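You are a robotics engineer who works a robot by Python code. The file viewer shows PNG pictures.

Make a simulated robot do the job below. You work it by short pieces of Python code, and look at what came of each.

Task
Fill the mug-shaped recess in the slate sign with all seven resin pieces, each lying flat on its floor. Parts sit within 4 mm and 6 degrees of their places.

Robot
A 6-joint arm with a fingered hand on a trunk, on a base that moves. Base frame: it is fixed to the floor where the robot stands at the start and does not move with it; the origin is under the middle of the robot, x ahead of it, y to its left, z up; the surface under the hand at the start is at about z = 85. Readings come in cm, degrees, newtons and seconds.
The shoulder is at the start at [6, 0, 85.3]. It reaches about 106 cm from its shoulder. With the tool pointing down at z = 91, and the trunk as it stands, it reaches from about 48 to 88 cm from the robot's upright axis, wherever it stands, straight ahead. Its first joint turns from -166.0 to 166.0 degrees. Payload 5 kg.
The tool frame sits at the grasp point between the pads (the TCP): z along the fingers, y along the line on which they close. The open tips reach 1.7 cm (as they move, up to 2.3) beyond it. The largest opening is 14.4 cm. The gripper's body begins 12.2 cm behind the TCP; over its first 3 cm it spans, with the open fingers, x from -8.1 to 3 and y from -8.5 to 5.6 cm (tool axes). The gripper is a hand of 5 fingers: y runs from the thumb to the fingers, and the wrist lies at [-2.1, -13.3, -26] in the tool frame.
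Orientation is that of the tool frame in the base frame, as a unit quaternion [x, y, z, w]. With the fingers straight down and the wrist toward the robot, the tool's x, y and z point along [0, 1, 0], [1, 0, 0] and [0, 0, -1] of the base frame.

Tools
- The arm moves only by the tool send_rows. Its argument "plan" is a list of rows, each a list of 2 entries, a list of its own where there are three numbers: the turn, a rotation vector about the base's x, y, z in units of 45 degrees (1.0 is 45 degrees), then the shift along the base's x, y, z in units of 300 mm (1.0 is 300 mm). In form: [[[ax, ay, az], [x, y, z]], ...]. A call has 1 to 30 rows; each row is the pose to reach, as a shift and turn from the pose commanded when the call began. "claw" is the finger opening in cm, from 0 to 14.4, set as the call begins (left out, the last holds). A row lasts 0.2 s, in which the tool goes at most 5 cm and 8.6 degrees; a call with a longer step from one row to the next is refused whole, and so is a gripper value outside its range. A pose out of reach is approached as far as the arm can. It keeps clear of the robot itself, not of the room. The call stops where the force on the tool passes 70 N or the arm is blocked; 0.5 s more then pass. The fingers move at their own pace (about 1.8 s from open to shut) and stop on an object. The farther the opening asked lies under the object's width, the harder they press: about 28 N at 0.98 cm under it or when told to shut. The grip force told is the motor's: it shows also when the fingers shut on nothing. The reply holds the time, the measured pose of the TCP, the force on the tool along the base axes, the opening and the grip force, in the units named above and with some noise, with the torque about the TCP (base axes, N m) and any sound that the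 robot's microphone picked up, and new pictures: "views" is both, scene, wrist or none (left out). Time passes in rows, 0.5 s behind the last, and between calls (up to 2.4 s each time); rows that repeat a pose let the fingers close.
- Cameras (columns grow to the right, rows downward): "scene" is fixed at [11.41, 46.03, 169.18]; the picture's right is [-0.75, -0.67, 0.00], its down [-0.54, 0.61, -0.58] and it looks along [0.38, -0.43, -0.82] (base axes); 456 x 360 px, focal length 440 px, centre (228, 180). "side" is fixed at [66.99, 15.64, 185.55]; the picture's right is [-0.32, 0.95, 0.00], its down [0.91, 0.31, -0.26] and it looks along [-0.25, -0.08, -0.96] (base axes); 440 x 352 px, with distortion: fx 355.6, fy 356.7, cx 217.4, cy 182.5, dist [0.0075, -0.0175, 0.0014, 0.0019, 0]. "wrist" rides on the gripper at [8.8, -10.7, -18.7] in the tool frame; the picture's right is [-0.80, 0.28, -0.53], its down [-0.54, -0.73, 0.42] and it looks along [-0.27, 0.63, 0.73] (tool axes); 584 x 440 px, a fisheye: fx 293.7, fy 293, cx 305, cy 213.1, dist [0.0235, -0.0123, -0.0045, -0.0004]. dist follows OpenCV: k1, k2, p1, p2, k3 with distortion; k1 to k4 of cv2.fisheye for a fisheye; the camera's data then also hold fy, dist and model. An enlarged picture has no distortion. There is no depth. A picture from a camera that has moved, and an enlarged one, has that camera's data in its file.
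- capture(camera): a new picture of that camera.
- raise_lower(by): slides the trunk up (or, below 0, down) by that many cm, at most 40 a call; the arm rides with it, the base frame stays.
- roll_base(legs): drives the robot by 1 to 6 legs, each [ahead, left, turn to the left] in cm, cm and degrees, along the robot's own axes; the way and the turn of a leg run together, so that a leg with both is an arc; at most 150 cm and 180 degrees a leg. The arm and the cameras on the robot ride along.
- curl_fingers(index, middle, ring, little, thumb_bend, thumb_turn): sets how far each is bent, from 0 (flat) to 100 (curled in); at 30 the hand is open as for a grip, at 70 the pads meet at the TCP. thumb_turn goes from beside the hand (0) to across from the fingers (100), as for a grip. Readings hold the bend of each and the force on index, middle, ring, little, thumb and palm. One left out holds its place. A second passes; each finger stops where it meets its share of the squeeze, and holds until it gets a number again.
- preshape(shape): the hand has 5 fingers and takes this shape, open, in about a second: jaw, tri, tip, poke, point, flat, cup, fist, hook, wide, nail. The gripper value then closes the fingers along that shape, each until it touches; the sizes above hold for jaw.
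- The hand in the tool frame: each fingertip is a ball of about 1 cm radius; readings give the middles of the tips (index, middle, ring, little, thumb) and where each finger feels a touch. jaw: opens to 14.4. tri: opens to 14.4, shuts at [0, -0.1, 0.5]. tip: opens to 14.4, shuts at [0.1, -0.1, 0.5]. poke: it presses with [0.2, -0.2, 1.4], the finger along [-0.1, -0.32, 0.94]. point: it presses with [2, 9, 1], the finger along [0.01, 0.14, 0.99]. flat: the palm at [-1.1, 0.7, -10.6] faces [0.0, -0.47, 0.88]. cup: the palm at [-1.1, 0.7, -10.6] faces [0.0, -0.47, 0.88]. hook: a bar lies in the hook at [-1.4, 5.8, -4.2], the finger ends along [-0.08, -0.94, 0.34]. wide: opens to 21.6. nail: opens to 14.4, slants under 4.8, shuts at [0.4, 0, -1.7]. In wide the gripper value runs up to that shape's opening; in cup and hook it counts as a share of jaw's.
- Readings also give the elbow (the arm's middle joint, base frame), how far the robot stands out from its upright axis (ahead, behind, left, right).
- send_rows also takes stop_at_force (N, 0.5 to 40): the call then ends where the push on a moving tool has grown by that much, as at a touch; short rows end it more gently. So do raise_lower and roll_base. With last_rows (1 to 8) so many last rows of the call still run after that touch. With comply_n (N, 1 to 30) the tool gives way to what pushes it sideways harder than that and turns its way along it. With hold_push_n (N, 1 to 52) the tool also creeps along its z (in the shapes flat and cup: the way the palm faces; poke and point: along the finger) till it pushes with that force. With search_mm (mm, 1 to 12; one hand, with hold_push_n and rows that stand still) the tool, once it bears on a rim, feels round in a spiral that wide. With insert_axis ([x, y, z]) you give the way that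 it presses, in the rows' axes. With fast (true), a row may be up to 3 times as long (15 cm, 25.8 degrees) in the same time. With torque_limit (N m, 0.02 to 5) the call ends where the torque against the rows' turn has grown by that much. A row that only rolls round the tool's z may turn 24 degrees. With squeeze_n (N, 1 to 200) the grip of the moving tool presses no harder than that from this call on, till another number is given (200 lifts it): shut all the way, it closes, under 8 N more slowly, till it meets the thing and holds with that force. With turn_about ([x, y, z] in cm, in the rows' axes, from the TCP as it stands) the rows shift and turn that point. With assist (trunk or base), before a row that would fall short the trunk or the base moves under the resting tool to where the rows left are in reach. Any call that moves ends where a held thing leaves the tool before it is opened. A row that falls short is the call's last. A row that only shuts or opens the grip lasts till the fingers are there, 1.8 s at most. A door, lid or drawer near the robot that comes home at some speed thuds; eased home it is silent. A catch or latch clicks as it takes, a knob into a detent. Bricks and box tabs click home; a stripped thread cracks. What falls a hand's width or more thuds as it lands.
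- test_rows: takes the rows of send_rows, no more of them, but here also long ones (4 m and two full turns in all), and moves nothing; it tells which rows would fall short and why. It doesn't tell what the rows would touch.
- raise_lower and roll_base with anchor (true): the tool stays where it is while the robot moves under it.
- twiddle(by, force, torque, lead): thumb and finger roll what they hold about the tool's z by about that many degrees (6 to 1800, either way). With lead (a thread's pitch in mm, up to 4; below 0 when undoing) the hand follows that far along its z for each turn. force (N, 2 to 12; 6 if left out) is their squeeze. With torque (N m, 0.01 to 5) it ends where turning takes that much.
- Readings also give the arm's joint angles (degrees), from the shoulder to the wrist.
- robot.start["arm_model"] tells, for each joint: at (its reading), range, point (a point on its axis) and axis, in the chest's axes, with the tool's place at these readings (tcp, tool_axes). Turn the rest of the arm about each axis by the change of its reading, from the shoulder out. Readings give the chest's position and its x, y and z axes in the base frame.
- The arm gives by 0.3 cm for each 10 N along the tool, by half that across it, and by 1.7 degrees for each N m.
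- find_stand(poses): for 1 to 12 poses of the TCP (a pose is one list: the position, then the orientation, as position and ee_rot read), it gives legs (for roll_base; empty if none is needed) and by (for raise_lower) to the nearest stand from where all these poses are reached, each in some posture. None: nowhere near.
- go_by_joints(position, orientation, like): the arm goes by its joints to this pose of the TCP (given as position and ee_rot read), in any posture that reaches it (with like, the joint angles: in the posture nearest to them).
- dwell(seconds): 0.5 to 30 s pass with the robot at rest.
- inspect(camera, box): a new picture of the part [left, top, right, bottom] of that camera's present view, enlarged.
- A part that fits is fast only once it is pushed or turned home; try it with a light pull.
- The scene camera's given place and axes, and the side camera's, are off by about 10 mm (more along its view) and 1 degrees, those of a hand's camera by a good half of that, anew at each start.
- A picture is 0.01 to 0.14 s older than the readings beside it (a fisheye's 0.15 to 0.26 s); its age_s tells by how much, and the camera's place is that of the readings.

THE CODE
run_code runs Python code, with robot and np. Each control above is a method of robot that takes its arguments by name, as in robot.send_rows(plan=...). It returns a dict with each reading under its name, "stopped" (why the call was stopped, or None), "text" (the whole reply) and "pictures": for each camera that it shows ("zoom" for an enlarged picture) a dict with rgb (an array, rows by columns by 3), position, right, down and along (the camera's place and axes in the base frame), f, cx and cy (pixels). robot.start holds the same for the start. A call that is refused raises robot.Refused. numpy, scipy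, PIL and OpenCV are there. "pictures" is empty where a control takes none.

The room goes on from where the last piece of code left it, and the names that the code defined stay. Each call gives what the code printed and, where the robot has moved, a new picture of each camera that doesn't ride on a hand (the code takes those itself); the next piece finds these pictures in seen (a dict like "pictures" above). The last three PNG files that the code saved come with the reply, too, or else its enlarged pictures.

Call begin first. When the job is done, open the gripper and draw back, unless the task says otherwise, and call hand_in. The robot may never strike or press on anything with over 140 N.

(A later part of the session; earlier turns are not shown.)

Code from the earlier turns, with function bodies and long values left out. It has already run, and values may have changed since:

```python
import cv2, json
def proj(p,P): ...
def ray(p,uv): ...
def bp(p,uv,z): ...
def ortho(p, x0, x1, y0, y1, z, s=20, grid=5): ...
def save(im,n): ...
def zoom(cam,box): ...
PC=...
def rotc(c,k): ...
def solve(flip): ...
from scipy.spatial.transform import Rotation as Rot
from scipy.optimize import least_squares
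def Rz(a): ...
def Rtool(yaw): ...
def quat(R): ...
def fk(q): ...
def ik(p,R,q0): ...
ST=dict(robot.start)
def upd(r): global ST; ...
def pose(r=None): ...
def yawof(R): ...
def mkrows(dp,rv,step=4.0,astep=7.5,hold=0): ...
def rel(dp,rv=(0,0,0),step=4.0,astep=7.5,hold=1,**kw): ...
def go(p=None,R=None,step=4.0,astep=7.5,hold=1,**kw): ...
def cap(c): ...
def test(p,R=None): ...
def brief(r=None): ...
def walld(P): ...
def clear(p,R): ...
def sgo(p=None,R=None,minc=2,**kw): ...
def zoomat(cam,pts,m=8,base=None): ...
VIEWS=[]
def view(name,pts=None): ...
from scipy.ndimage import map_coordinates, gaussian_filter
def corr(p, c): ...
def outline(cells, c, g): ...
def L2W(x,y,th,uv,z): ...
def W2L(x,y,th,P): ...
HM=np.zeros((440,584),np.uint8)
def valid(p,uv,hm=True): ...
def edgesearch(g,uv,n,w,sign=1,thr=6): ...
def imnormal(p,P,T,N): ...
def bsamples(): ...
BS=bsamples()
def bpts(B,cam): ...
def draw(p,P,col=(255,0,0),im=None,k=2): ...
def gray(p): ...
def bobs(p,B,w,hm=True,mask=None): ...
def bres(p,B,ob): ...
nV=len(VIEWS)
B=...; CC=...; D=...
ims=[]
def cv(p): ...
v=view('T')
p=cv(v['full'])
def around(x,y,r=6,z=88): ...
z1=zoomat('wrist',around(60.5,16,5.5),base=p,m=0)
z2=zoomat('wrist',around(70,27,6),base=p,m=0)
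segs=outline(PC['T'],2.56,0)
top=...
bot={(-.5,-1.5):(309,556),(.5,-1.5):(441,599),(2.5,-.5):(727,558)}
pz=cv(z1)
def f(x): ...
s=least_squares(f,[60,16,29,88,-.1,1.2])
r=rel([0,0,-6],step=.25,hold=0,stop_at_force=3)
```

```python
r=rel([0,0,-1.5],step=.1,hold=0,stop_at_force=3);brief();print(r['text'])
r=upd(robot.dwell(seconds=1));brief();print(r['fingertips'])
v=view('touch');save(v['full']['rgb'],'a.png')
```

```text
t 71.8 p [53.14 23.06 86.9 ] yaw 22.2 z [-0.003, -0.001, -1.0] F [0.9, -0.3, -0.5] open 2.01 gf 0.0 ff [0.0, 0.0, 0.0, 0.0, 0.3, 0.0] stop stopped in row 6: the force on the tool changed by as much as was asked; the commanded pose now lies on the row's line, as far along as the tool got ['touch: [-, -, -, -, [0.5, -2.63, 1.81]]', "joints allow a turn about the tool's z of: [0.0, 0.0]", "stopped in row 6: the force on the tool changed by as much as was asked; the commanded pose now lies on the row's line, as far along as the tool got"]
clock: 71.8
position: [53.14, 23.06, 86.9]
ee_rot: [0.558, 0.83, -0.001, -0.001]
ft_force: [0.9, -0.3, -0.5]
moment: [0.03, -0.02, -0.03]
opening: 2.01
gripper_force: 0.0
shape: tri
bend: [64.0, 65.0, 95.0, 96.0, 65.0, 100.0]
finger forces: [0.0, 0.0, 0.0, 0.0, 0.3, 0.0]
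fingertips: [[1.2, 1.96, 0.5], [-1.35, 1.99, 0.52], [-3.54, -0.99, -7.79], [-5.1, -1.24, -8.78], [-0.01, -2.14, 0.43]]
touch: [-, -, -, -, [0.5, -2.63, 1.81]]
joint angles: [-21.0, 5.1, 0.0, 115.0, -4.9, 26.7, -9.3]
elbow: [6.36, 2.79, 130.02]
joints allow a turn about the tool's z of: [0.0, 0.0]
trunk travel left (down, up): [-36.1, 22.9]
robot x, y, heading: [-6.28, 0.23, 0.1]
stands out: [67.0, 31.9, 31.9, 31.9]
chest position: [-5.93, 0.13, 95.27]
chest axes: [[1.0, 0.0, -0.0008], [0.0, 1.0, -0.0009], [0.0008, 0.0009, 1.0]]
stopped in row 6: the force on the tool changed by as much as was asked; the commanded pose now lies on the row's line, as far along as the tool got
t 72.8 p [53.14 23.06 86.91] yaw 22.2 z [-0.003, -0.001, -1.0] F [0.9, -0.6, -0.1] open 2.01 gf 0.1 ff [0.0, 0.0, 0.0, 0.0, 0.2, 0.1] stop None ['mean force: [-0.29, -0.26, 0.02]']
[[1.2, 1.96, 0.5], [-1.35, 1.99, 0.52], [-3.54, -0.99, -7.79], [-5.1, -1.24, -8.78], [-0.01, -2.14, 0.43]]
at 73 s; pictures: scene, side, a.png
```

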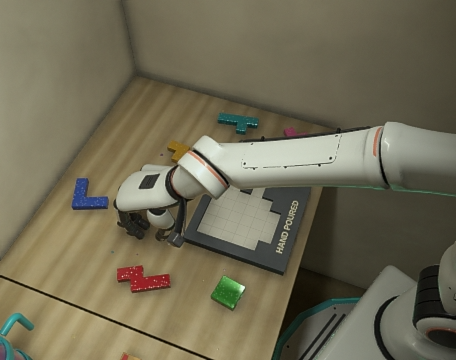

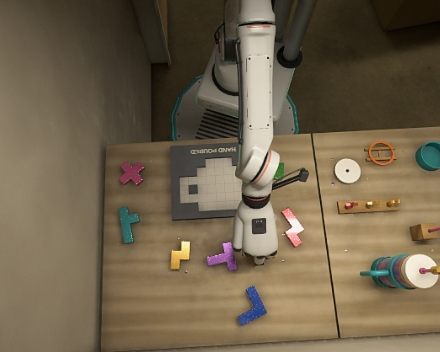

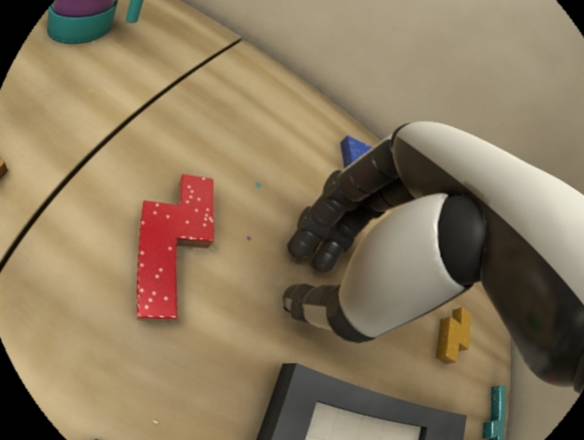

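```python
def tline(r=None):
    r=r or ST
    return [l for l in r['text'].split('\n') if l.startswith(('touch','mean'))]
def probe(n=3,d=.08):
    for i in range(n):
        rel([0,0,-d],hold=1);print('   ',ST['position'],ST['finger forces'],tline())
probe()
rel([0,0,6]);
for nm,P in (('floor',(43,9)),('slate',(38.7,-2.5))):
    sgo([P[0],P[1],92],22 if nm=='floor' else -68,hold=1)
    rel([0,0,-2.5],hold=1)
    r=rel([0,0,-2.5],step=.1,hold=0,stop_at_force=2.5);print(nm,ST['position'],ST['finger forces'],tline(),ST['stopped'] is not None)
    probe();v=view(nm);save(v['full']['rgb'],nm+'.png')
    rel([0,0,5])
brief()
```

```text
[53.14, 23.07, 86.9] [0.0, 0.1, 0.0, 0.1, 1.8, 0.1] ['touch: [-, -, -, -, [0.44, -2.65, 1.87]]']
    [53.14, 23.07, 86.88] [0.1, 0.0, 0.0, 0.0, 5.0, 0.0] ['touch: [-, -, -, -, [0.48, -2.52, 1.79]]']
    [53.14, 23.08, 86.87] [0.0, 0.0, 0.1, 0.0, 3.9, 0.1] ['touch: [-, -, -, -, [0.47, -2.57, 1.7]]']
floor [42.96, 8.96, 88.12] [0.0, 0.0, 0.0, 0.0, 1.4, 0.1] ['touch: [-, -, -, -, [0.57, -2.52, 1.7]]'] True
    [42.97, 8.96, 88.17] [0.1, 0.0, 0.0, 0.0, 2.6, 0.1] ['touch: [-, -, -, -, [0.48, -2.5, 1.83]]']
    [43.0, 8.92, 88.13] [0.0, 0.0, 0.1, 0.1, 3.1, 0.1] ['touch: [-, -, -, -, [0.55, -2.51, 1.86]]']
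    [43.01, 8.95, 88.1] [0.4, 0.0, 0.1, 0.0, 5.4, 0.0] ['touch: [[0.75, 2.2, 1.74], -, -, -, [0.46, -2.56, 1.7]]']
slate [38.89, -2.71, 89.06] [0.0, 0.0, 0.0, 0.0, 1.2, 0.0] ['touch: [-, -, -, -, [0.39, -2.44, 1.8]]'] True
    [38.85, -2.74, 89.09] [0.1, 0.1, 0.0, 0.1, 4.1, 0.0] ['touch: [-, -, -, -, [0.45, -2.5, 1.83]]']
    [38.87, -2.69, 89.08] [0.1, 0.0, 0.1, 0.0, 4.5, 0.1] ['touch: [-, -, -, -, [0.5, -2.48, 1.81]]']
    [38.87, -2.71, 89.02] [0.1, 0.1, 0.1, 0.1, 5.0, 0.0] ['touch: [-, -, -, -, [0.54, -2.51, 1.75]]']
t 93.9 p [38.72 -2.63 93.62] yaw -68.1 z [0.002, -0.002, -1.0] F [-0.4, 0.2, 0.1] open 1.99 gf 0.2 ff [0.0, 0.0, 0.0, 0.0, 0.0, 0.0] stop None ["joints allow a turn about the tool's z of: [160.0, -30.0]"]
at 94 s; pictures: scene, side, floor.png, slate.png
```

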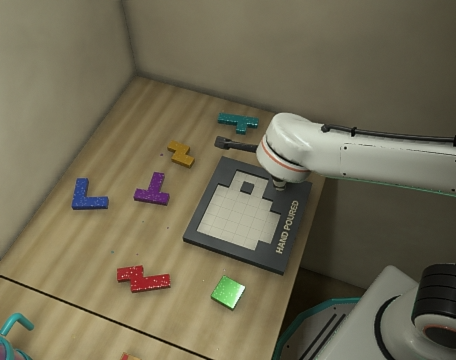

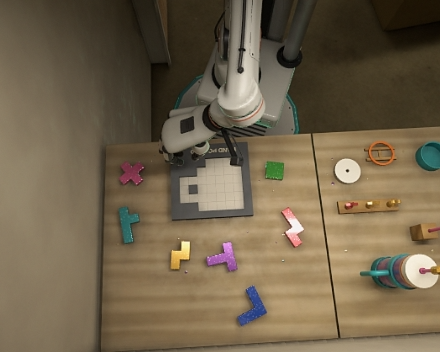

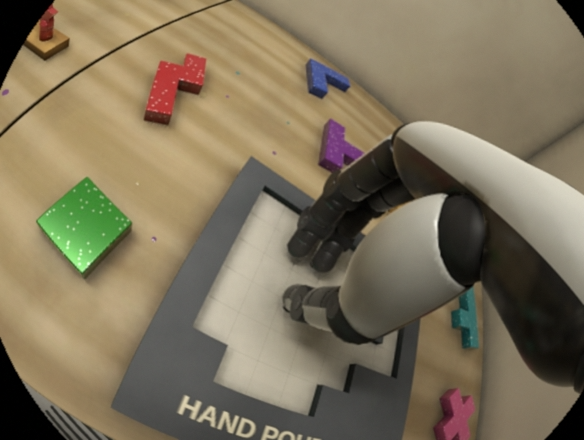

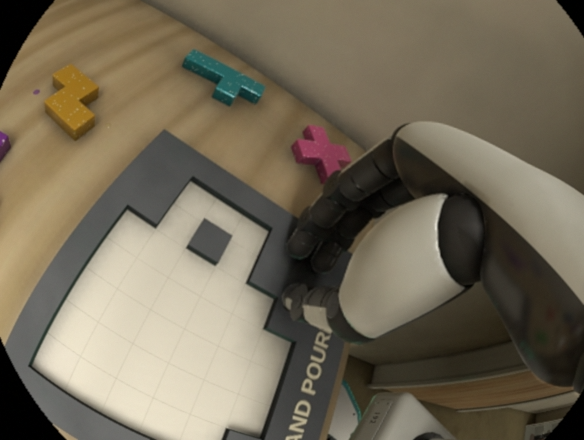

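```python
zf=zoom('wrist',[255,200,375,340]);save(cv2.resize(zf['rgb'],None,fx=1.5,fy=1.5),'b.png')
rel([3,3,6],claw=5)
def tilt(yaw,ax,ay): return Rtool(yaw)@Rot.from_euler('xy',[ax,ay],degrees=True).as_matrix()
n0=len(VIEWS)
for p,R in (([47,2,100],tilt(-30,25,0)),([50,4,98],tilt(0,25,15)),([52,4,104],tilt(10,15,-20)),([50,12,98],tilt(50,25,0)),([55,16,108],tilt(40,20,10)),([52,4,114],tilt(10,20,0))):
    try: sgo(p,R,hold=2)
    except AssertionError as e: print(p,e);continue
    brief();v=view('tilt')
ims=[v['full']['rgb'] for v in VIEWS[n0:]]
while len(ims)<6: ims.append(ims[0]*0)
save(np.vstack([np.hstack(ims[:3]),np.hstack(ims[3:6])]),'a.png')
```

```text
t 97.5 p [ 46.96   1.98 100.27] yaw -30.2 z [-0.366, 0.213, -0.906] F [-1.0, -1.0, 0.0] open 4.91 gf 0.0 ff [0.0, 0.0, 0.1, 0.1, 0.1, 0.1] stop None ['mean force: [-0.01, 0.16, -0.03]', "joints allow a turn about the tool's z of: [70.0, -130.0]"]
t 99.4 p [50.12  3.99 97.88] yaw 3.5 z [-0.425, 0.238, -0.873] F [0.4, 0.9, -0.7] open 4.91 gf 0.1 ff [0.0, 0.0, 0.1, 0.0, 0.0, 0.0] stop None ['mean force: [0.4, 0.17, -0.09]', "joints allow a turn about the tool's z of: [100.0, -100.0]"]
t 101.4 p [ 51.98   4.1  103.94] yaw 7.1 z [-0.2, -0.371, -0.907] F [-0.7, 0.0, -0.2] open 4.91 gf 0.1 ff [0.1, 0.0, 0.1, 0.1, 0.1, 0.1] stop None ['mean force: [0.06, 0.31, 0.05]', "joints allow a turn about the tool's z of: [100.0, -100.0]"]
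t 103.0 p [49.92 12.07 98.  ] yaw 50.3 z [-0.269, -0.326, -0.906] F [-1.0, 1.5, -0.1] open 4.91 gf 0.2 ff [0.0, 0.1, 0.0, 0.0, 0.0, 0.0] stop None ['mean force: [-0.68, 0.89, -0.2]', "joints allow a turn about the tool's z of: [140.0, -70.0]"]
t 104.1 p [ 54.98  16.11 108.24] yaw 41.6 z [-0.369, -0.093, -0.925] F [-0.2, -0.1, 0.5] open 4.91 gf 0.1 ff [0.1, 0.0, 0.0, 0.0, 0.0, 0.0] stop None ['mean force: [0.31, 0.08, 2.08]', "joints allow a turn about the tool's z of: [100.0, -40.0]"]
t 105.6 p [ 52.08   3.96 113.75] yaw 9.9 z [-0.334, -0.057, -0.941] F [-0.3, -0.1, -0.1] open 4.91 gf 0.1 ff [0.0, 0.0, 0.0, 0.0, 0.0, 0.0] stop None ['mean force: [-0.35, -1.86, 0.39]', "joints allow a turn about the tool's z of: [80.0, -60.0]"]
at 106 s; pictures: scene, side, b.png, a.png
```

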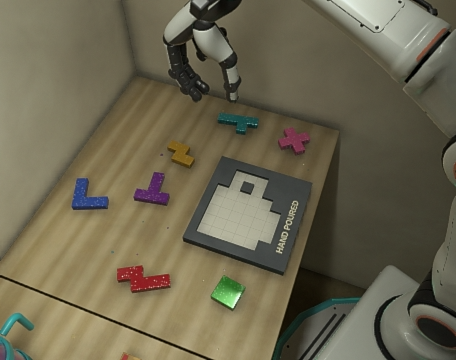

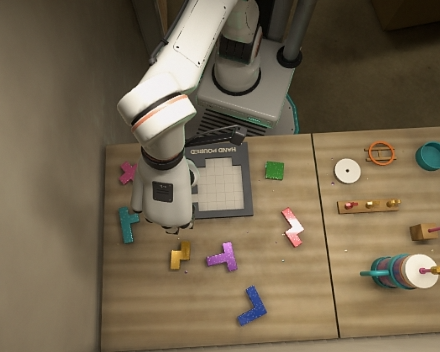

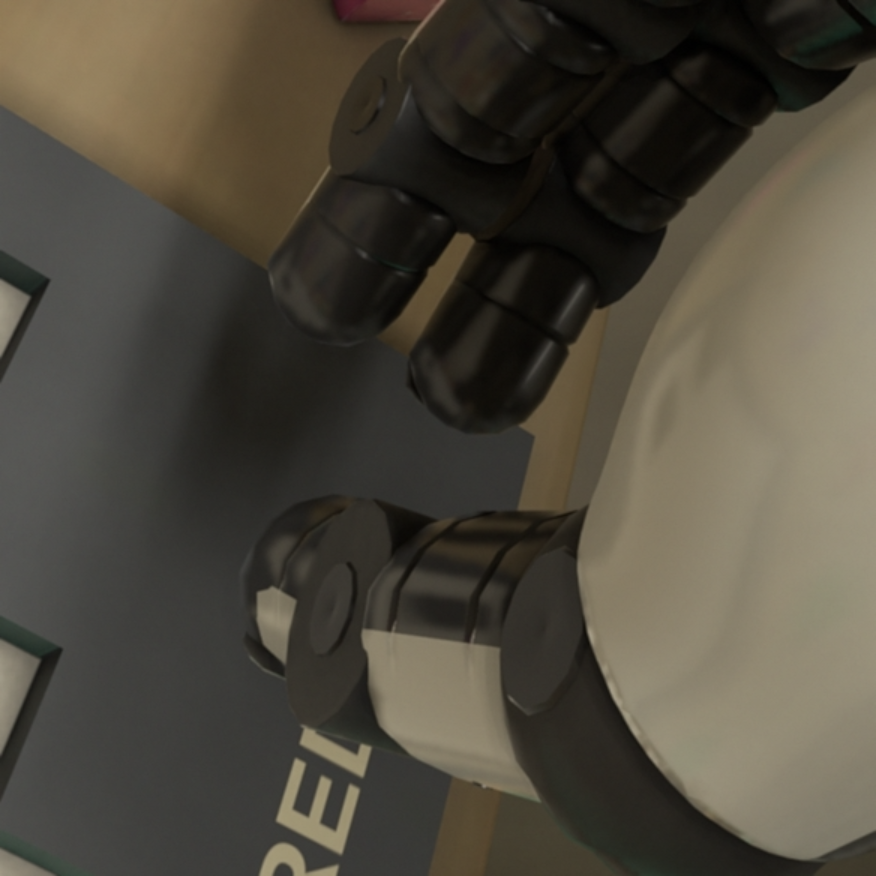

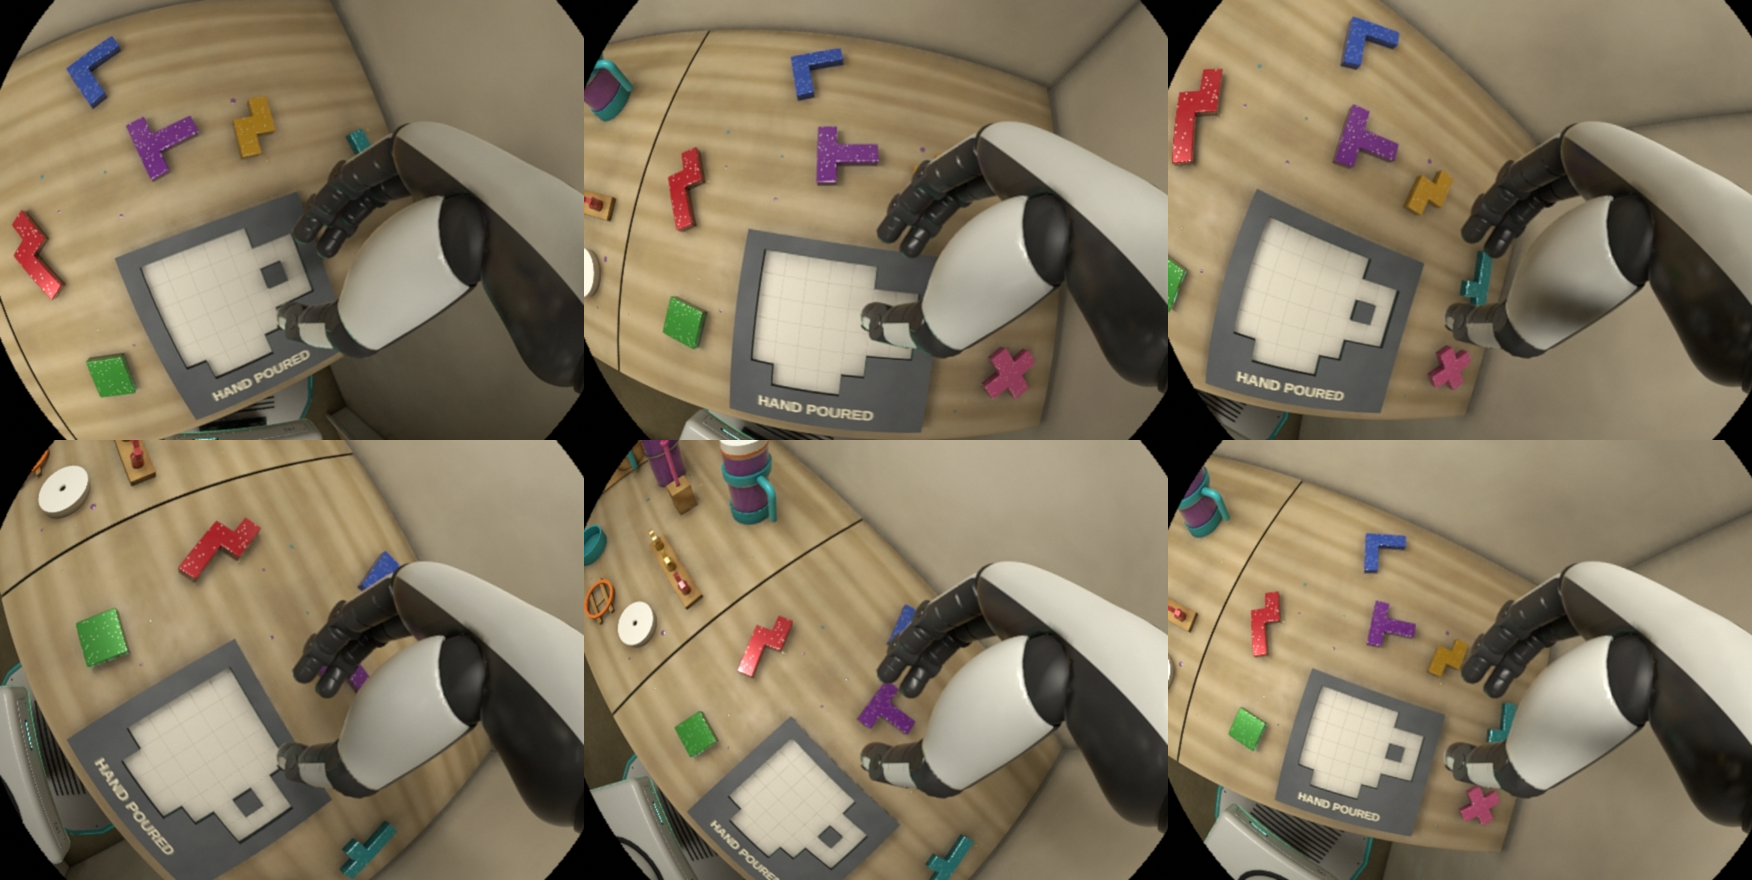

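```python
def col(p):
    if 'c' not in p: p['c']=np.stack([gaussian_filter(p['rgb'][...,k].astype(float),.5) for k in range(3)])
    return p['c']
def psamples(cells,dens=5):
    o=[]
    for si,(a,b,n) in enumerate(outline(cells,1,0)):
        L=np.linalg.norm(b-a)
        for t in np.linspace(.2,L-.2,int(L*dens)): o.append(np.r_[a+(b-a)*t/L,n,si])
    return np.array(o)
PS={n:psamples(c) for n,c in PC.items()}
def ppts(n,q,c,g,zt,S=None):
    S=PS[n] if S is None else S
    P=L2W(q[0],q[1],q[2],S[:,:2]*c+g*S[:,2:4],zt);N=L2W(0,0,q[2],S[:,2:4],0)
    return P,np.cross(N,[0,0,1]),N
def csearch(p,uv,n,w,seg,thr=8,far=None):
    far=far or w+1.5
    t=np.arange(-far,far+.01,.25);X=uv[:,None,:]+t[None,:,None]*n[:,None,:]
    v=np.stack([map_coordinates(ch,[X[...,1],X[...,0]],order=1,mode='nearest') for ch in col(p)],-1)
    dirn=np.zeros((len(uv),3))
    for s_ in np.unique(seg):
        m=seg==s_;d=np.median(v[m][:,-4:].reshape(-1,3),0)-np.median(v[m][:,:4].reshape(-1,3),0);dirn[m]=d/(np.linalg.norm(d)+1e-6)
    g=(v*dirn[:,None,:]).sum(-1);d=g[:,6:]-g[:,:-6];tt=t[3:-3];m=np.abs(tt)<=w+.01;d=d[:,m];tt=tt[m]
    k=d.argmax(1);i=np.arange(len(k));kk=np.clip(k,1,len(tt)-2)
    a,b,c=d[i,kk-1],d[i,kk],d[i,kk+1];off=np.clip(.5*(a-c)/np.minimum(a-2*b+c,-1e-6),-1,1)
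    return tt[kk]+off*.25,(k==kk)&(b>thr),b
def pobs(p,P,T,N,seg,w,hm=True):
    uv,n=imnormal(p,P,T,N);ok=valid(p,uv,hm)
    o,good,st=csearch(p,uv,n,w,seg);front=((np.array(p['position'])-P)*N).sum(1)>0
    return dict(ok=ok&good,uv=uv+o[:,None]*n,n=n,front=front,wt=np.where(front,.4,1.))
def pres(p,P,ob): return (((proj(p,P)-ob['uv'])*ob['n']).sum(1)*ob['wt'])[ob['ok']]
for v in VIEWS: gray(v['full']);col(v['full'])
# step 1: board only
nV=len(VIEWS);D=np.zeros((nV,6))
from scipy.sparse import lil_matrix
for w in (9,6,4,2.5,2):
    OB=[bobs(corr(corr(v['full'],CC),D[k]),B,w) for k,v in enumerate(VIEWS)]
    def f(x):
        B=x[:7];CC=x[7:13];D=x[13:].reshape(-1,6)
        r=[bres(corr(corr(v['full'],CC),D[k]),B,OB[k])/.6 for k,v in enumerate(VIEWS)]
        return np.concatenate(r+[CC/1.,(D/[.07,.07,.07,.15,.15,.15]).ravel()])
    s=least_squares(f,np.r_[B,CC,D.ravel()],loss='soft_l1',max_nfev=8);B=s.x[:7];CC=s.x[7:13];D=s.x[13:].reshape(-1,6)
    print(w,np.round(B,3).tolist(),CC,np.sqrt(np.mean(s.fun**2))*.6)
print(D);print(np.sqrt(np.diag(np.linalg.inv(s.jac.T@s.jac)))[:13])
```

```text
9 [33.435, 10.04, 21.88, 2.583, 0.01, 88.178, 0.709] [0.06 0.14 0.08 0.31 0.55 0.59] 0.596385878714289
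6 [33.408, 10.01, 21.83, 2.596, -0.004, 87.257, 0.632] [-0.4   0.47  0.62  0.41  0.77  0.6 ] 0.5019605008166811
4 [33.404, 10.011, 21.838, 2.596, -0.003, 87.25, 0.633] [-0.41  0.49  0.62  0.43  0.77  0.6 ] 0.4347445161242859
2.5 [33.405, 10.014, 21.866, 2.595, -0.002, 87.24, 0.64] [-0.41  0.5   0.64  0.45  0.74  0.59] 0.3421215550012194
2 [33.414, 10.025, 21.865, 2.594, -0.002, 87.242, 0.64] [-0.4   0.49  0.66  0.44  0.72  0.59] 0.24396599743141711
[[ 0.04 -0.07 -0.03  0.07  0.01 -0.07]
 [-0.06  0.    0.04 -0.1  -0.07  0.03]
 [ 0.   -0.03 -0.1  -0.07 -0.26  0.03]
 [ 0.05  0.05 -0.01 -0.15  0.02 -0.19]
 [-0.02 -0.01 -0.02 -0.07 -0.03  0.07]
 [ 0.01 -0.07 -0.09  0.14 -0.51 -0.38]
 [-0.03  0.02 -0.02 -0.03 -0.08  0.01]
 [-0.03 -0.01  0.01  0.11 -0.1   0.29]
 [-0.    0.    0.08  0.04  0.09  0.23]
 [ 0.01 -0.01 -0.23  0.01  0.13  0.03]
 [ 0.03  0.    0.05  0.05  0.12 -0.04]
 [-0.    0.04 -0.05 -0.08  0.   -0.06]
 [ 0.   -0.08  0.02  0.05  0.06 -0.04]
 [ 0.    0.02  0.1  -0.03  0.03 -0.05]
 [-0.02  0.02  0.09  0.19 -0.06  0.03]
 [ 0.    0.05 -0.02 -0.09 -0.08 -0.14]
 [-0.01 -0.    0.02 -0.03  0.1   0.15]
 [ 0.03  0.01  0.   -0.1   0.14  0.12]
 [-0.    0.17  0.11  0.    0.22 -0.55]
 [-0.   -0.06 -0.05  0.26 -0.04  0.15]]
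[0.05 0.05 0.22 0.01 0.   0.16 0.03 0.09 0.08 0.13 0.14 0.11 0.17]
at 106 s; pictures: none, as the robot has not moved
```

```python
Q={'T':[59.7,16.6,31.9],'V':[70,27.3,-45],'S':[60.3,4.3,12],'N':[43.8,27.5,47],'O':[31.6,22,10],'Y':[57.5,-15,29],'X':[46,-17,-25]}
CV=[corr(corr(v['full'],CC),D[k]) for k,v in enumerate(VIEWS)]
c=2.596;gp=-.08;zt=86.5
im=ortho(CV[15],25,85,-25,40,zt,14)
def odraw(im,P,x1,y1,s,colr=(255,255,0)):
    for a in P: cv2.circle(im,(int((y1-a[1])*s*8),int((x1-a[0])*s*8)),8,colr,-1,cv2.LINE_AA,3)
for n in Q: odraw(im,ppts(n,Q[n],c,gp,zt)[0],85,40,14)
save(im,'a.png')
```

```text
at 106 s; pictures: a.png
```

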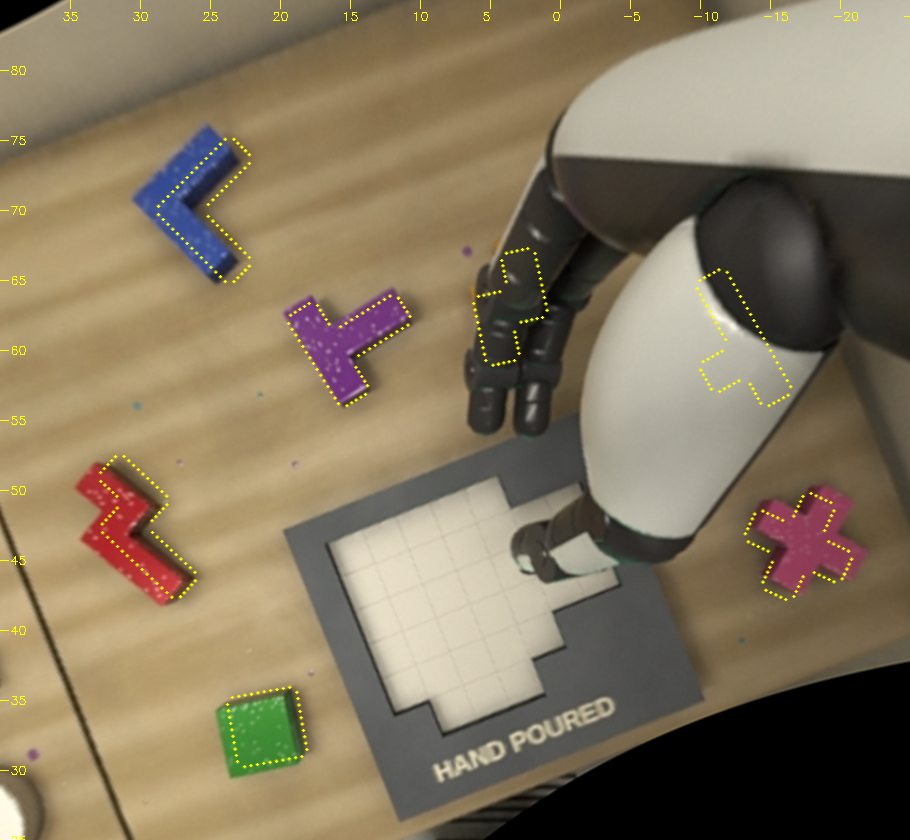

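```python
Q={'T':[60,16.7,31.9],'V':[70.8,28.7,-45],'S':[60.8,4.6,12],'N':[43.4,28.4,50],'O':[31,22.5,10],'Y':[57.7,-15.3,29],'X':[46.5,-17.8,-27]}
ZT={}
for n in Q:
    x=np.r_[Q[n],86.5,-.08]
    for w in (6,4,3,2,1.5):
        P,T,N=ppts(n,x,c,x[4],x[3]);ob=[pobs(p,P,T,N,PS[n][:,4],w) for p in CV]
        def f(x):
            P=ppts(n,x,c,x[4],x[3])[0]
            return np.concatenate([pres(p,P,o) for p,o in zip(CV,ob)]+[[(x[3]-86.5)/.1,(x[4]+.08)/.01]])
        s=least_squares(f,x,loss='cauchy',f_scale=max(.6,w/3));x=s.x
    print(n,np.round(x,3).tolist(),len(s.fun),np.median(np.abs(s.fun)));Q[n]=x[:3].tolist();ZT[n]=x[3]
im=ortho(CV[19],25,85,-25,40,zt,14)
for n in Q: odraw(im,ppts(n,Q[n],c,gp,zt)[0],85,40,14)
save(im,'a.png')
```

```text
T [60.009, 16.744, 31.849, 86.578, -0.077] 810 0.1516698041566335
V [70.68, 28.851, -45.418, 86.535, -0.075] 712 0.17399787981858789
S [61.134, 4.23, 17.15, 86.633, -0.08] 568 0.10814108567691152
N [43.348, 28.484, 50.948, 86.619, -0.086] 789 0.18194273512938616
O [30.851, 22.549, 12.386, 86.726, -0.112] 415 0.2118038031335103
Y [57.697, -15.64, 31.584, 86.731, -0.078] 475 0.1407032630077487
X [46.448, -17.889, -29.265, 86.753, -0.059] 392 0.09994345342904679
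at 106 s; pictures: a.png
```

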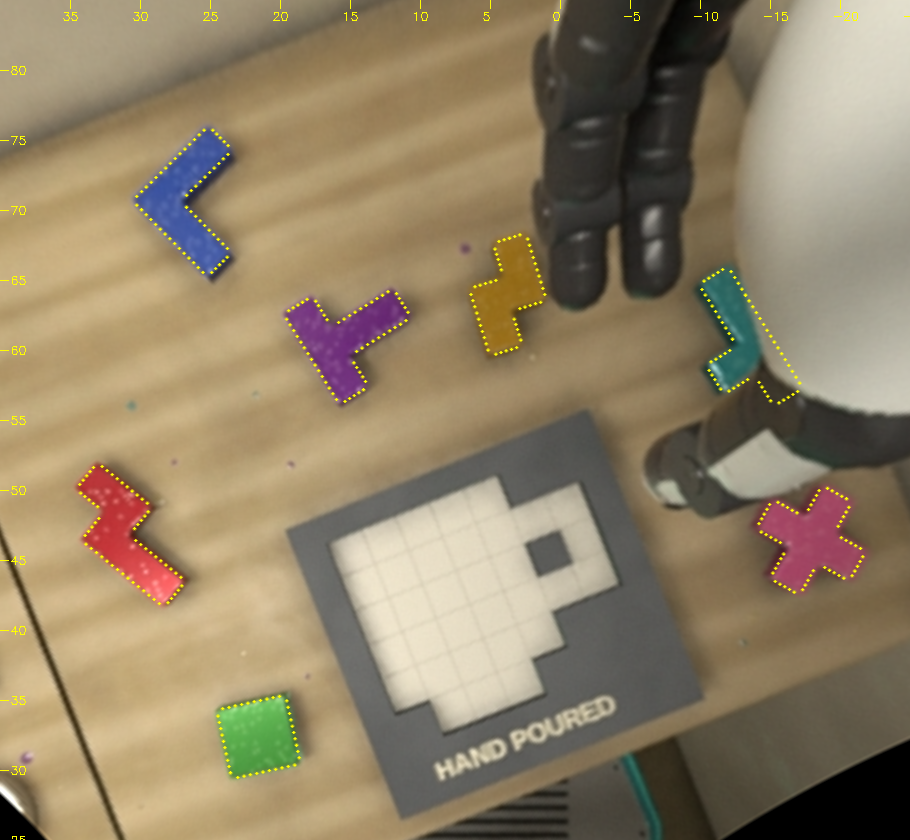

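```python
im1=ortho(CV[15],25,100,-35,45,85.15,10);im2=ortho(CV[19],25,100,-35,45,85.15,10)
for im in (im1,im2):
    for t in np.linspace(0,1,60):
        odraw(im,[np.array([41,-28.2])*(1-t)+np.array([93,-7.5])*t,np.array([72.4,45])*(1-t)+np.array([93,-7.5])*t],100,45,10,(255,0,0))
save(np.hstack([im1,im2]),'a.png')
sgo([52,8,100],-22,claw=4,hold=2);brief()
a=zoomat('side',around(52,8,13,108),m=0);b=zoomat('scene',around(52,8,12,108),m=4)
save(cv2.resize(a['rgb'],None,fx=2,fy=2),'b.png');save(cv2.resize(b['rgb'],None,fx=2,fy=2),'c.png')
```

```text
t 107.2 p [51.94  7.95 99.98] yaw -22.0 z [-0.002, 0.003, -1.0] F [0.8, -0.3, -0.2] open 4.21 gf 0.0 ff [0.0, 0.1, 0.0, 0.1, 0.1, 0.0] stop None ['mean force: [-0.25, 0.19, -0.75]', "joints allow a turn about the tool's z of: [100.0, -140.0]"]
at 107 s; pictures: scene, side, a.png, b.png, c.png
```

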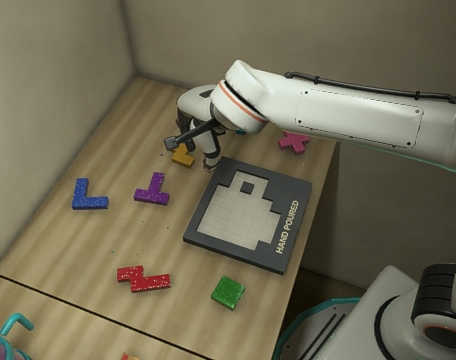

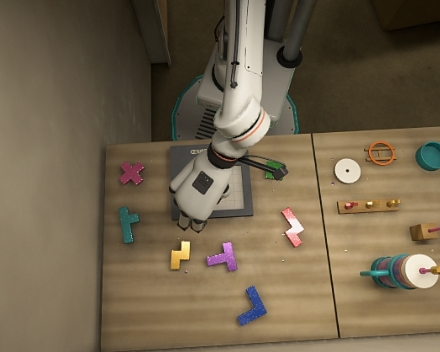

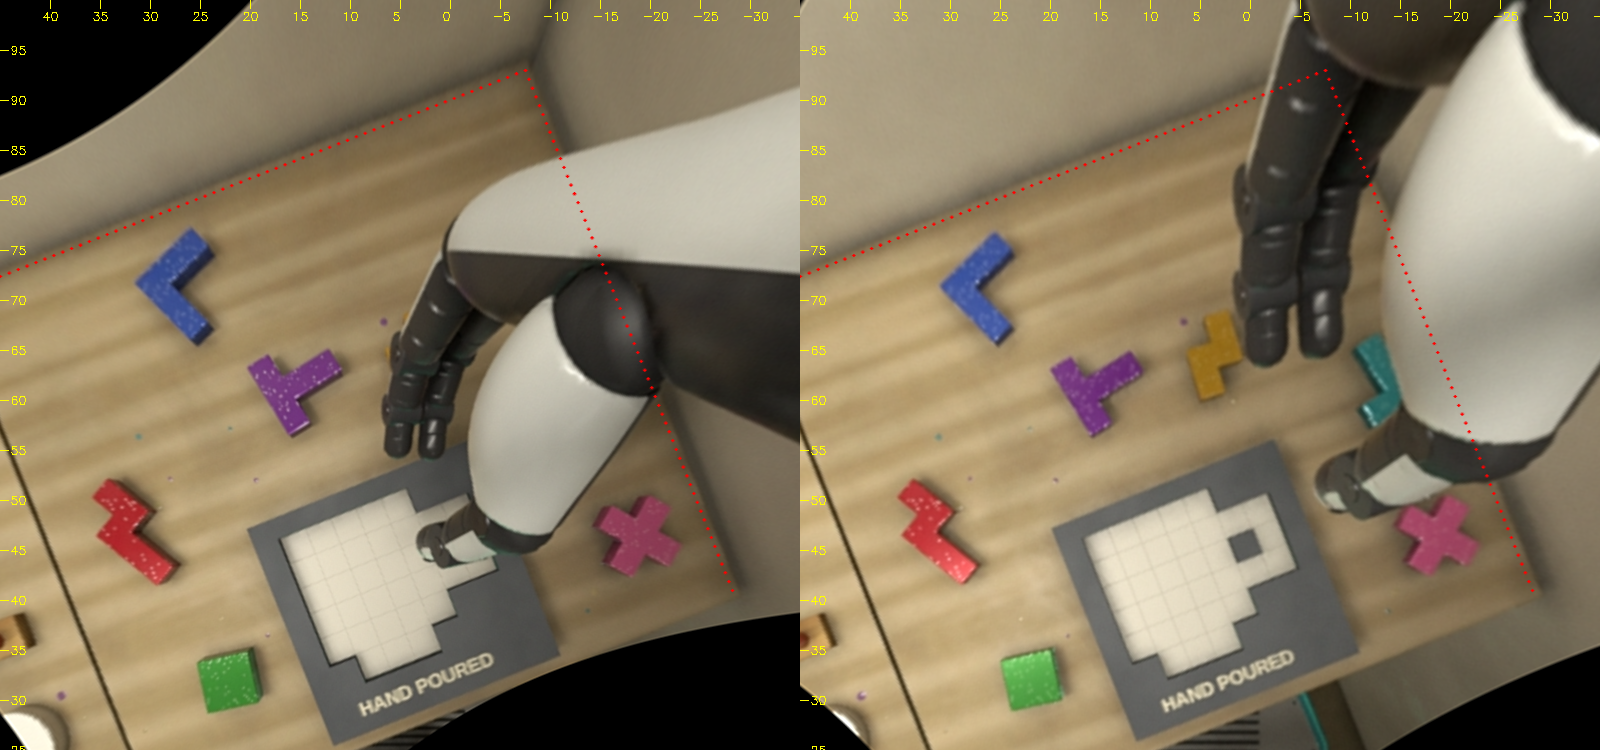

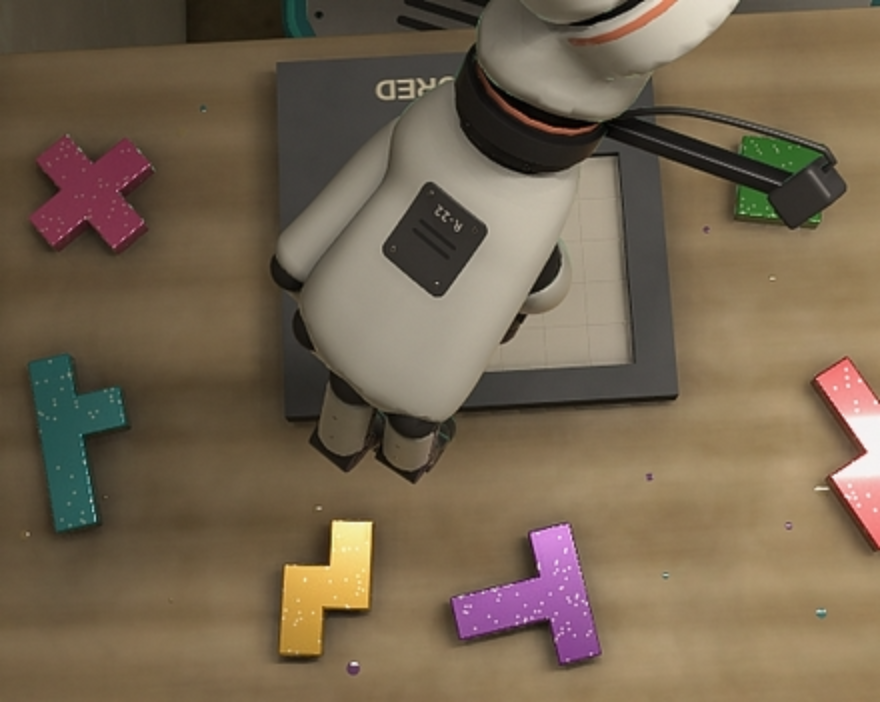

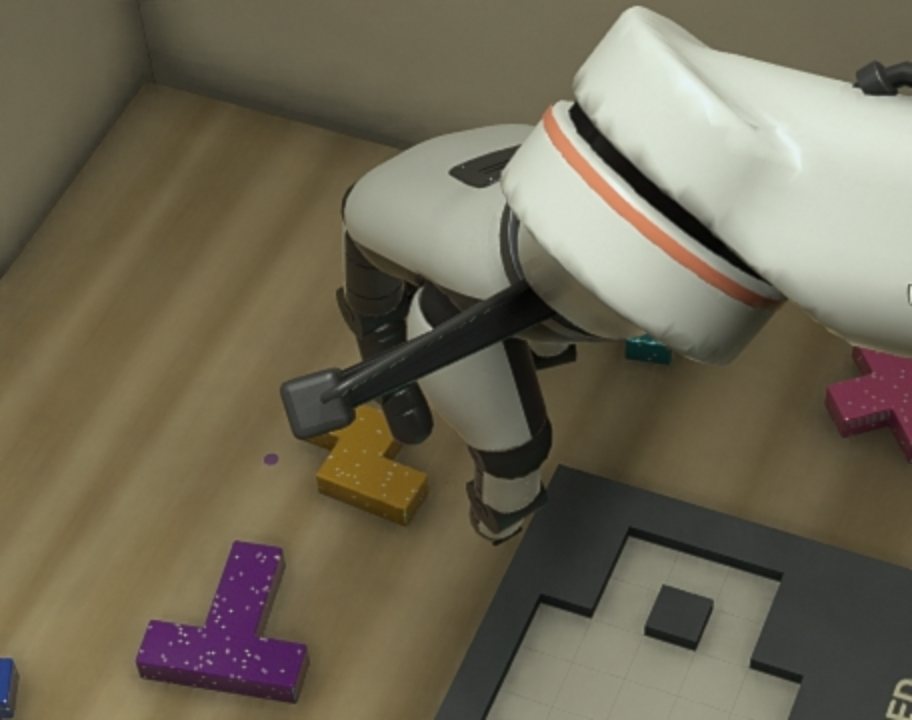

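```python
def BW(uv,z=None): return L2W(B[0],B[1],B[2],np.array(uv,float)*B[3],B[5] if z is None else z)
def czoom(P,half=55,cam='wrist',base=None):
    b=base or cap(cam);u=proj(cv(b) if cam=='wrist' else b,P)[0];H,W=b['rgb'].shape[:2]
    return zoom(cam,[int(max(0,u[0]-half)),int(max(0,u[1]-half)),int(min(W,u[0]+half)),int(min(H,u[1]+half))])
ZV=[]
for p,y in (([43,3,91.5],-50),([47,5,91.5],22),([46,14,91.5],100)):
    sgo(p,y,hold=2,claw=4);w=cap('wrist');g=[w]
    for cc_ in {-50:((1,4),(4.5,4),(1,1)),22:((1,4),(1,1),(4.5,2)),100:((2,1),(5,3),(1,1))}[y]: g.append(czoom(BW(cc_),60,base=w))
    ZV.append(g)
save(np.vstack([np.hstack([cv2.resize(z['rgb'],(520,520)) for z in g[1:]]) for g in ZV]),'a.png')
rel([0,0,4])
```

```text
at 115 s; pictures: scene, side, a.png
```

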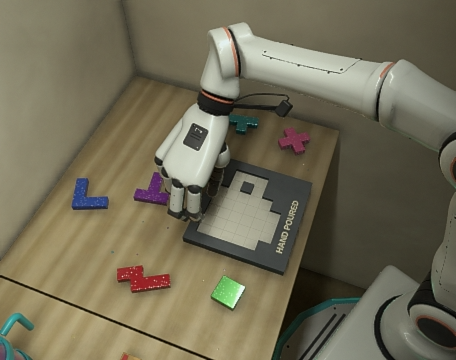

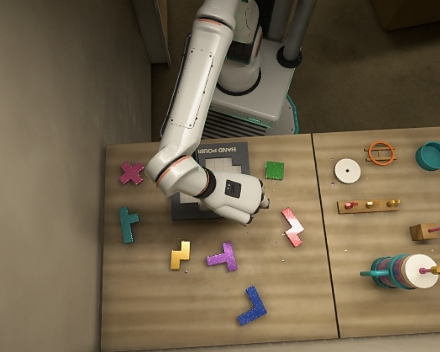

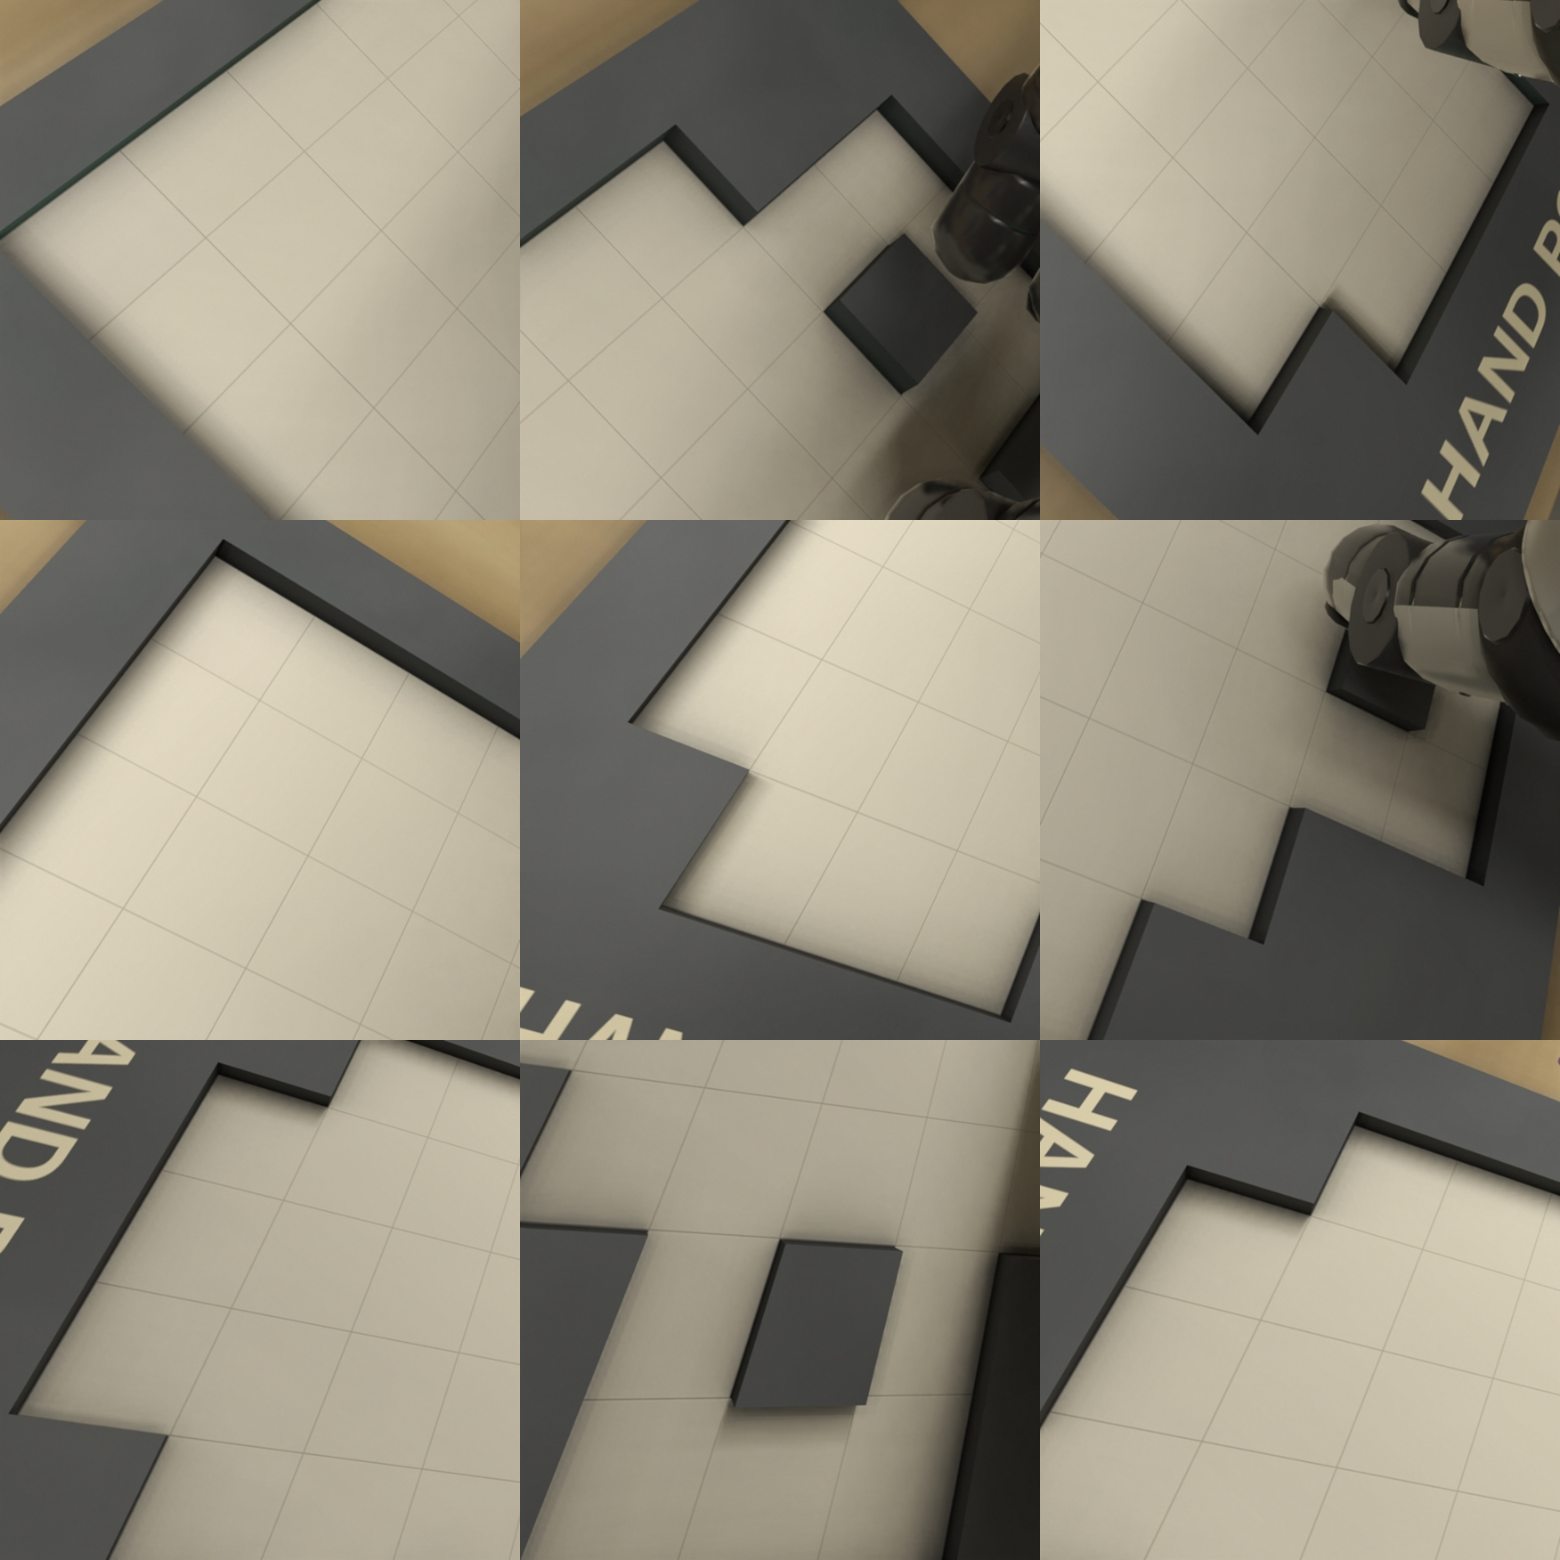

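```python
def bmodel(B,cam,OUT):
    # returns points, tangent, normal, polarity(+1: brighter outward), weights, kind
    x,y,th,c,g,zt,d=B[:7]
    P=L2W(x,y,th,BS[:,:2]*c+g*BS[:,2:],zt);N=L2W(0,0,th,BS[:,2:],0)
    dv=np.array(cam)-P;sl=-(dv*N).sum(1)/dv[:,2]
    Pb=P.copy();Pb[:,2]-=d
    t=np.linspace(.04,.96,30);u0,u1,v0,v1=OUT
    O=np.vstack([np.c_[u0+0*t,v0+(v1-v0)*t],np.c_[u1+0*t,v0+(v1-v0)*t],np.c_[u0+(u1-u0)*t,v0+0*t],np.c_[u0+(u1-u0)*t,v1+0*t]])
    On=np.repeat([[-1,0],[1,0],[0,-1],[0,1.]],30,0)
    Po=L2W(x,y,th,O,zt);No=L2W(0,0,th,On,0);dv=np.array(cam)-Po;so=(dv*No).sum(1)/dv[:,2]
    PP=np.vstack([P,Pb,Po]);NN=np.vstack([N,N,No])
    pol=np.r_[np.where(sl>0,1,-1),-np.ones(len(P)),np.where(so>0,-1,1)]
    use=np.r_[(sl>.25)|(sl<-.03),sl>.12,(so<-.03)|(so>.2)]
    kind=np.r_[np.where(sl>0,0,1),2*np.ones(len(P)),np.where(so>0,3,4)]
    return PP,np.cross(NN,[0,0,1]),NN,pol,use,kind
def scale(p): return p['f']/293.7
def handfree(p,P,base):
    uv=proj(base,P);H,W=HM.shape
    return HM[np.clip(uv[:,1].astype(int),0,H-1),np.clip(uv[:,0].astype(int),0,W-1)]==0
def lg(p):
    if 'lg' not in p: p['lg']=gaussian_filter(p['rgb'].astype(float).mean(2),.5 if p.get('model') else 1.)
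    return p['lg']
def bobs2(p,base,B,OUT,w,extra=None):
    P,T,N,pol,use,kind=bmodel(B,p['position'],OUT);uv,n=imnormal(p,P,T,N)
    ok=use&valid(p,uv)&handfree(p,P,base)&(((P-p['position'])@p['along'])>3)
    if extra is not None: ok&=extra(P,N,kind)
    n=n*pol[:,None];o=np.zeros(len(P));i=np.where(ok)[0]
    if len(i):
        o[i],good,st=edgesearch(lg(p),uv[i],n[i],w,1,3);ok[i]&=good
    return dict(ok=ok,uv=uv+o[:,None]*n,n=n,kind=kind)
def bres2(p,B,OUT,ob):
    P=bmodel(B,p['position'],OUT)[0][ob['ok']];return ((proj(p,P)-ob['uv'][ob['ok']])*ob['n'][ob['ok']]).sum(1)
def shift(p,h):
    q=dict(p);q['cx']=p['cx']+h;q['cy']=p['cy']+h;return q
for g in ZV:
    for p in g: lg(p)
# outer edges from the top view
print(W2L(B[0],B[1],B[2],np.array([[85-530/14,40-287/14],[85-410/14,40-587/14],[85-698/14,40-704/14],[85-818/14,40-401/14]])))
OUT=np.array([-3.7,19.4,-6.6,16.5]);B2=B.copy();DZ=np.zeros((3,6));h=0.
cW=W2L(B[0],B[1],B[2],np.array([[85-530/14,40-287/14],[85-410/14,40-587/14],[85-698/14,40-704/14],[85-818/14,40-401/14]]))
OUT=np.array([(cW[0,0]+cW[3,0])/2,(cW[1,0]+cW[2,0])/2,(cW[2,1]+cW[3,1])/2,(cW[0,1]+cW[1,1])/2])
def camz(k,j,DZ,h):
    p=corr(cv(ZV[k][j]),DZ[k]);return p if j==0 else shift(p,h)
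for w in (3,2,1.2,.8):
    OB={(k,j):bobs2(camz(k,j,DZ,h),camz(k,0,DZ,h),B2,OUT,max(1.5,w*scale(ZV[k][j]))) for k in range(3) for j in range(4)}
    def f(x):
        Bx=np.r_[B[:4],x[0],B[5],x[1]];O=x[2:6];D_=x[7:].reshape(3,6)
        return np.concatenate([bres2(camz(k,j,D_,x[6]),Bx,O,o)/.5 for (k,j),o in OB.items()]+[(D_/[.1,.1,.1,.2,.2,.2]).ravel()])
    s=least_squares(f,np.r_[B2[4],B2[6],OUT,h,DZ.ravel()],loss='cauchy',max_nfev=15);x=s.x
    B2=np.r_[B[:4],x[0],B[5],x[1]];OUT=x[2:6];h=x[6];DZ=x[7:].reshape(3,6);print(np.round(x[:7],3),np.median(np.abs(s.fun))*.5)
print(np.round(x[:7],3).tolist());print(DZ)
for (k,j),o in OB.items():
    r=bres2(camz(k,j,DZ,h),B2,OUT,o);kk=o['kind'][o['ok']];print(k,j,round(scale(ZV[k][j]),1),[(int((kk==m).sum()),round(float(np.median(r[kk==m])),2)) for m in range(5) if (kk==m).any()])
```

```text
[[-3.68 16.27]
 [19.4  16.24]
 [19.49 -5.96]
 [-3.78 -5.85]]
[ 0.01  0.8  -3.71 19.21 -5.72 16.27  0.17] 0.3336478419509512
[ 0.02  0.81 -3.69 19.26 -5.7  16.26  1.79] 0.12830540594515893
[ 0.01  0.81 -3.69 19.26 -5.7  16.26  1.78] 0.11748390451321541
[ 0.02  0.81 -3.69 19.26 -5.7  16.26  1.79] 0.11924834951864628
[0.016, 0.81, -3.688, 19.259, -5.698, 16.262, 1.787]
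[[ 0.08 -0.02  0.13  0.07 -0.23  0.17]
 [-0.19 -0.09  0.19 -0.38  0.13 -0.08]
 [-0.01 -0.13  0.08 -0.6  -0.15  0.02]]
0 0 1.0 [(40, 0.14), (29, 0.15), (69, 0.09), (62, -0.04)]
0 1 3.4 [(2, 0.27), (15, -0.06), (4, -0.6)]
0 2 4.5 [(12, -0.13), (10, -0.0), (27, -0.06), (10, 0.15)]
0 3 3.1 [(19, 0.04), (19, -0.07), (2, -0.34)]
1 0 1.0 [(47, 0.19), (19, 0.11), (50, 0.24), (58, 0.05)]
1 1 4.1 [(15, 0.05), (16, 0.12), (11, 0.1)]
1 2 2.9 [(2, -0.09), (5, -0.04), (4, -0.33), (4, -0.14)]
1 3 3.6 [(16, -0.22), (14, 0.04), (19, -0.1), (2, -0.39)]
2 0 1.0 [(51, 0.25), (21, 0.06), (71, 0.11), (52, 0.07)]
2 1 3.0 [(9, -0.23), (5, 0.18), (26, 0.02)]
2 2 2.9 [(2, -0.7), (15, 0.04), (15, -0.19)]
2 3 3.3 [(15, -0.05), (25, -0.1), (6, -0.06)]
at 115 s; pictures: none, as the robot has not moved
```

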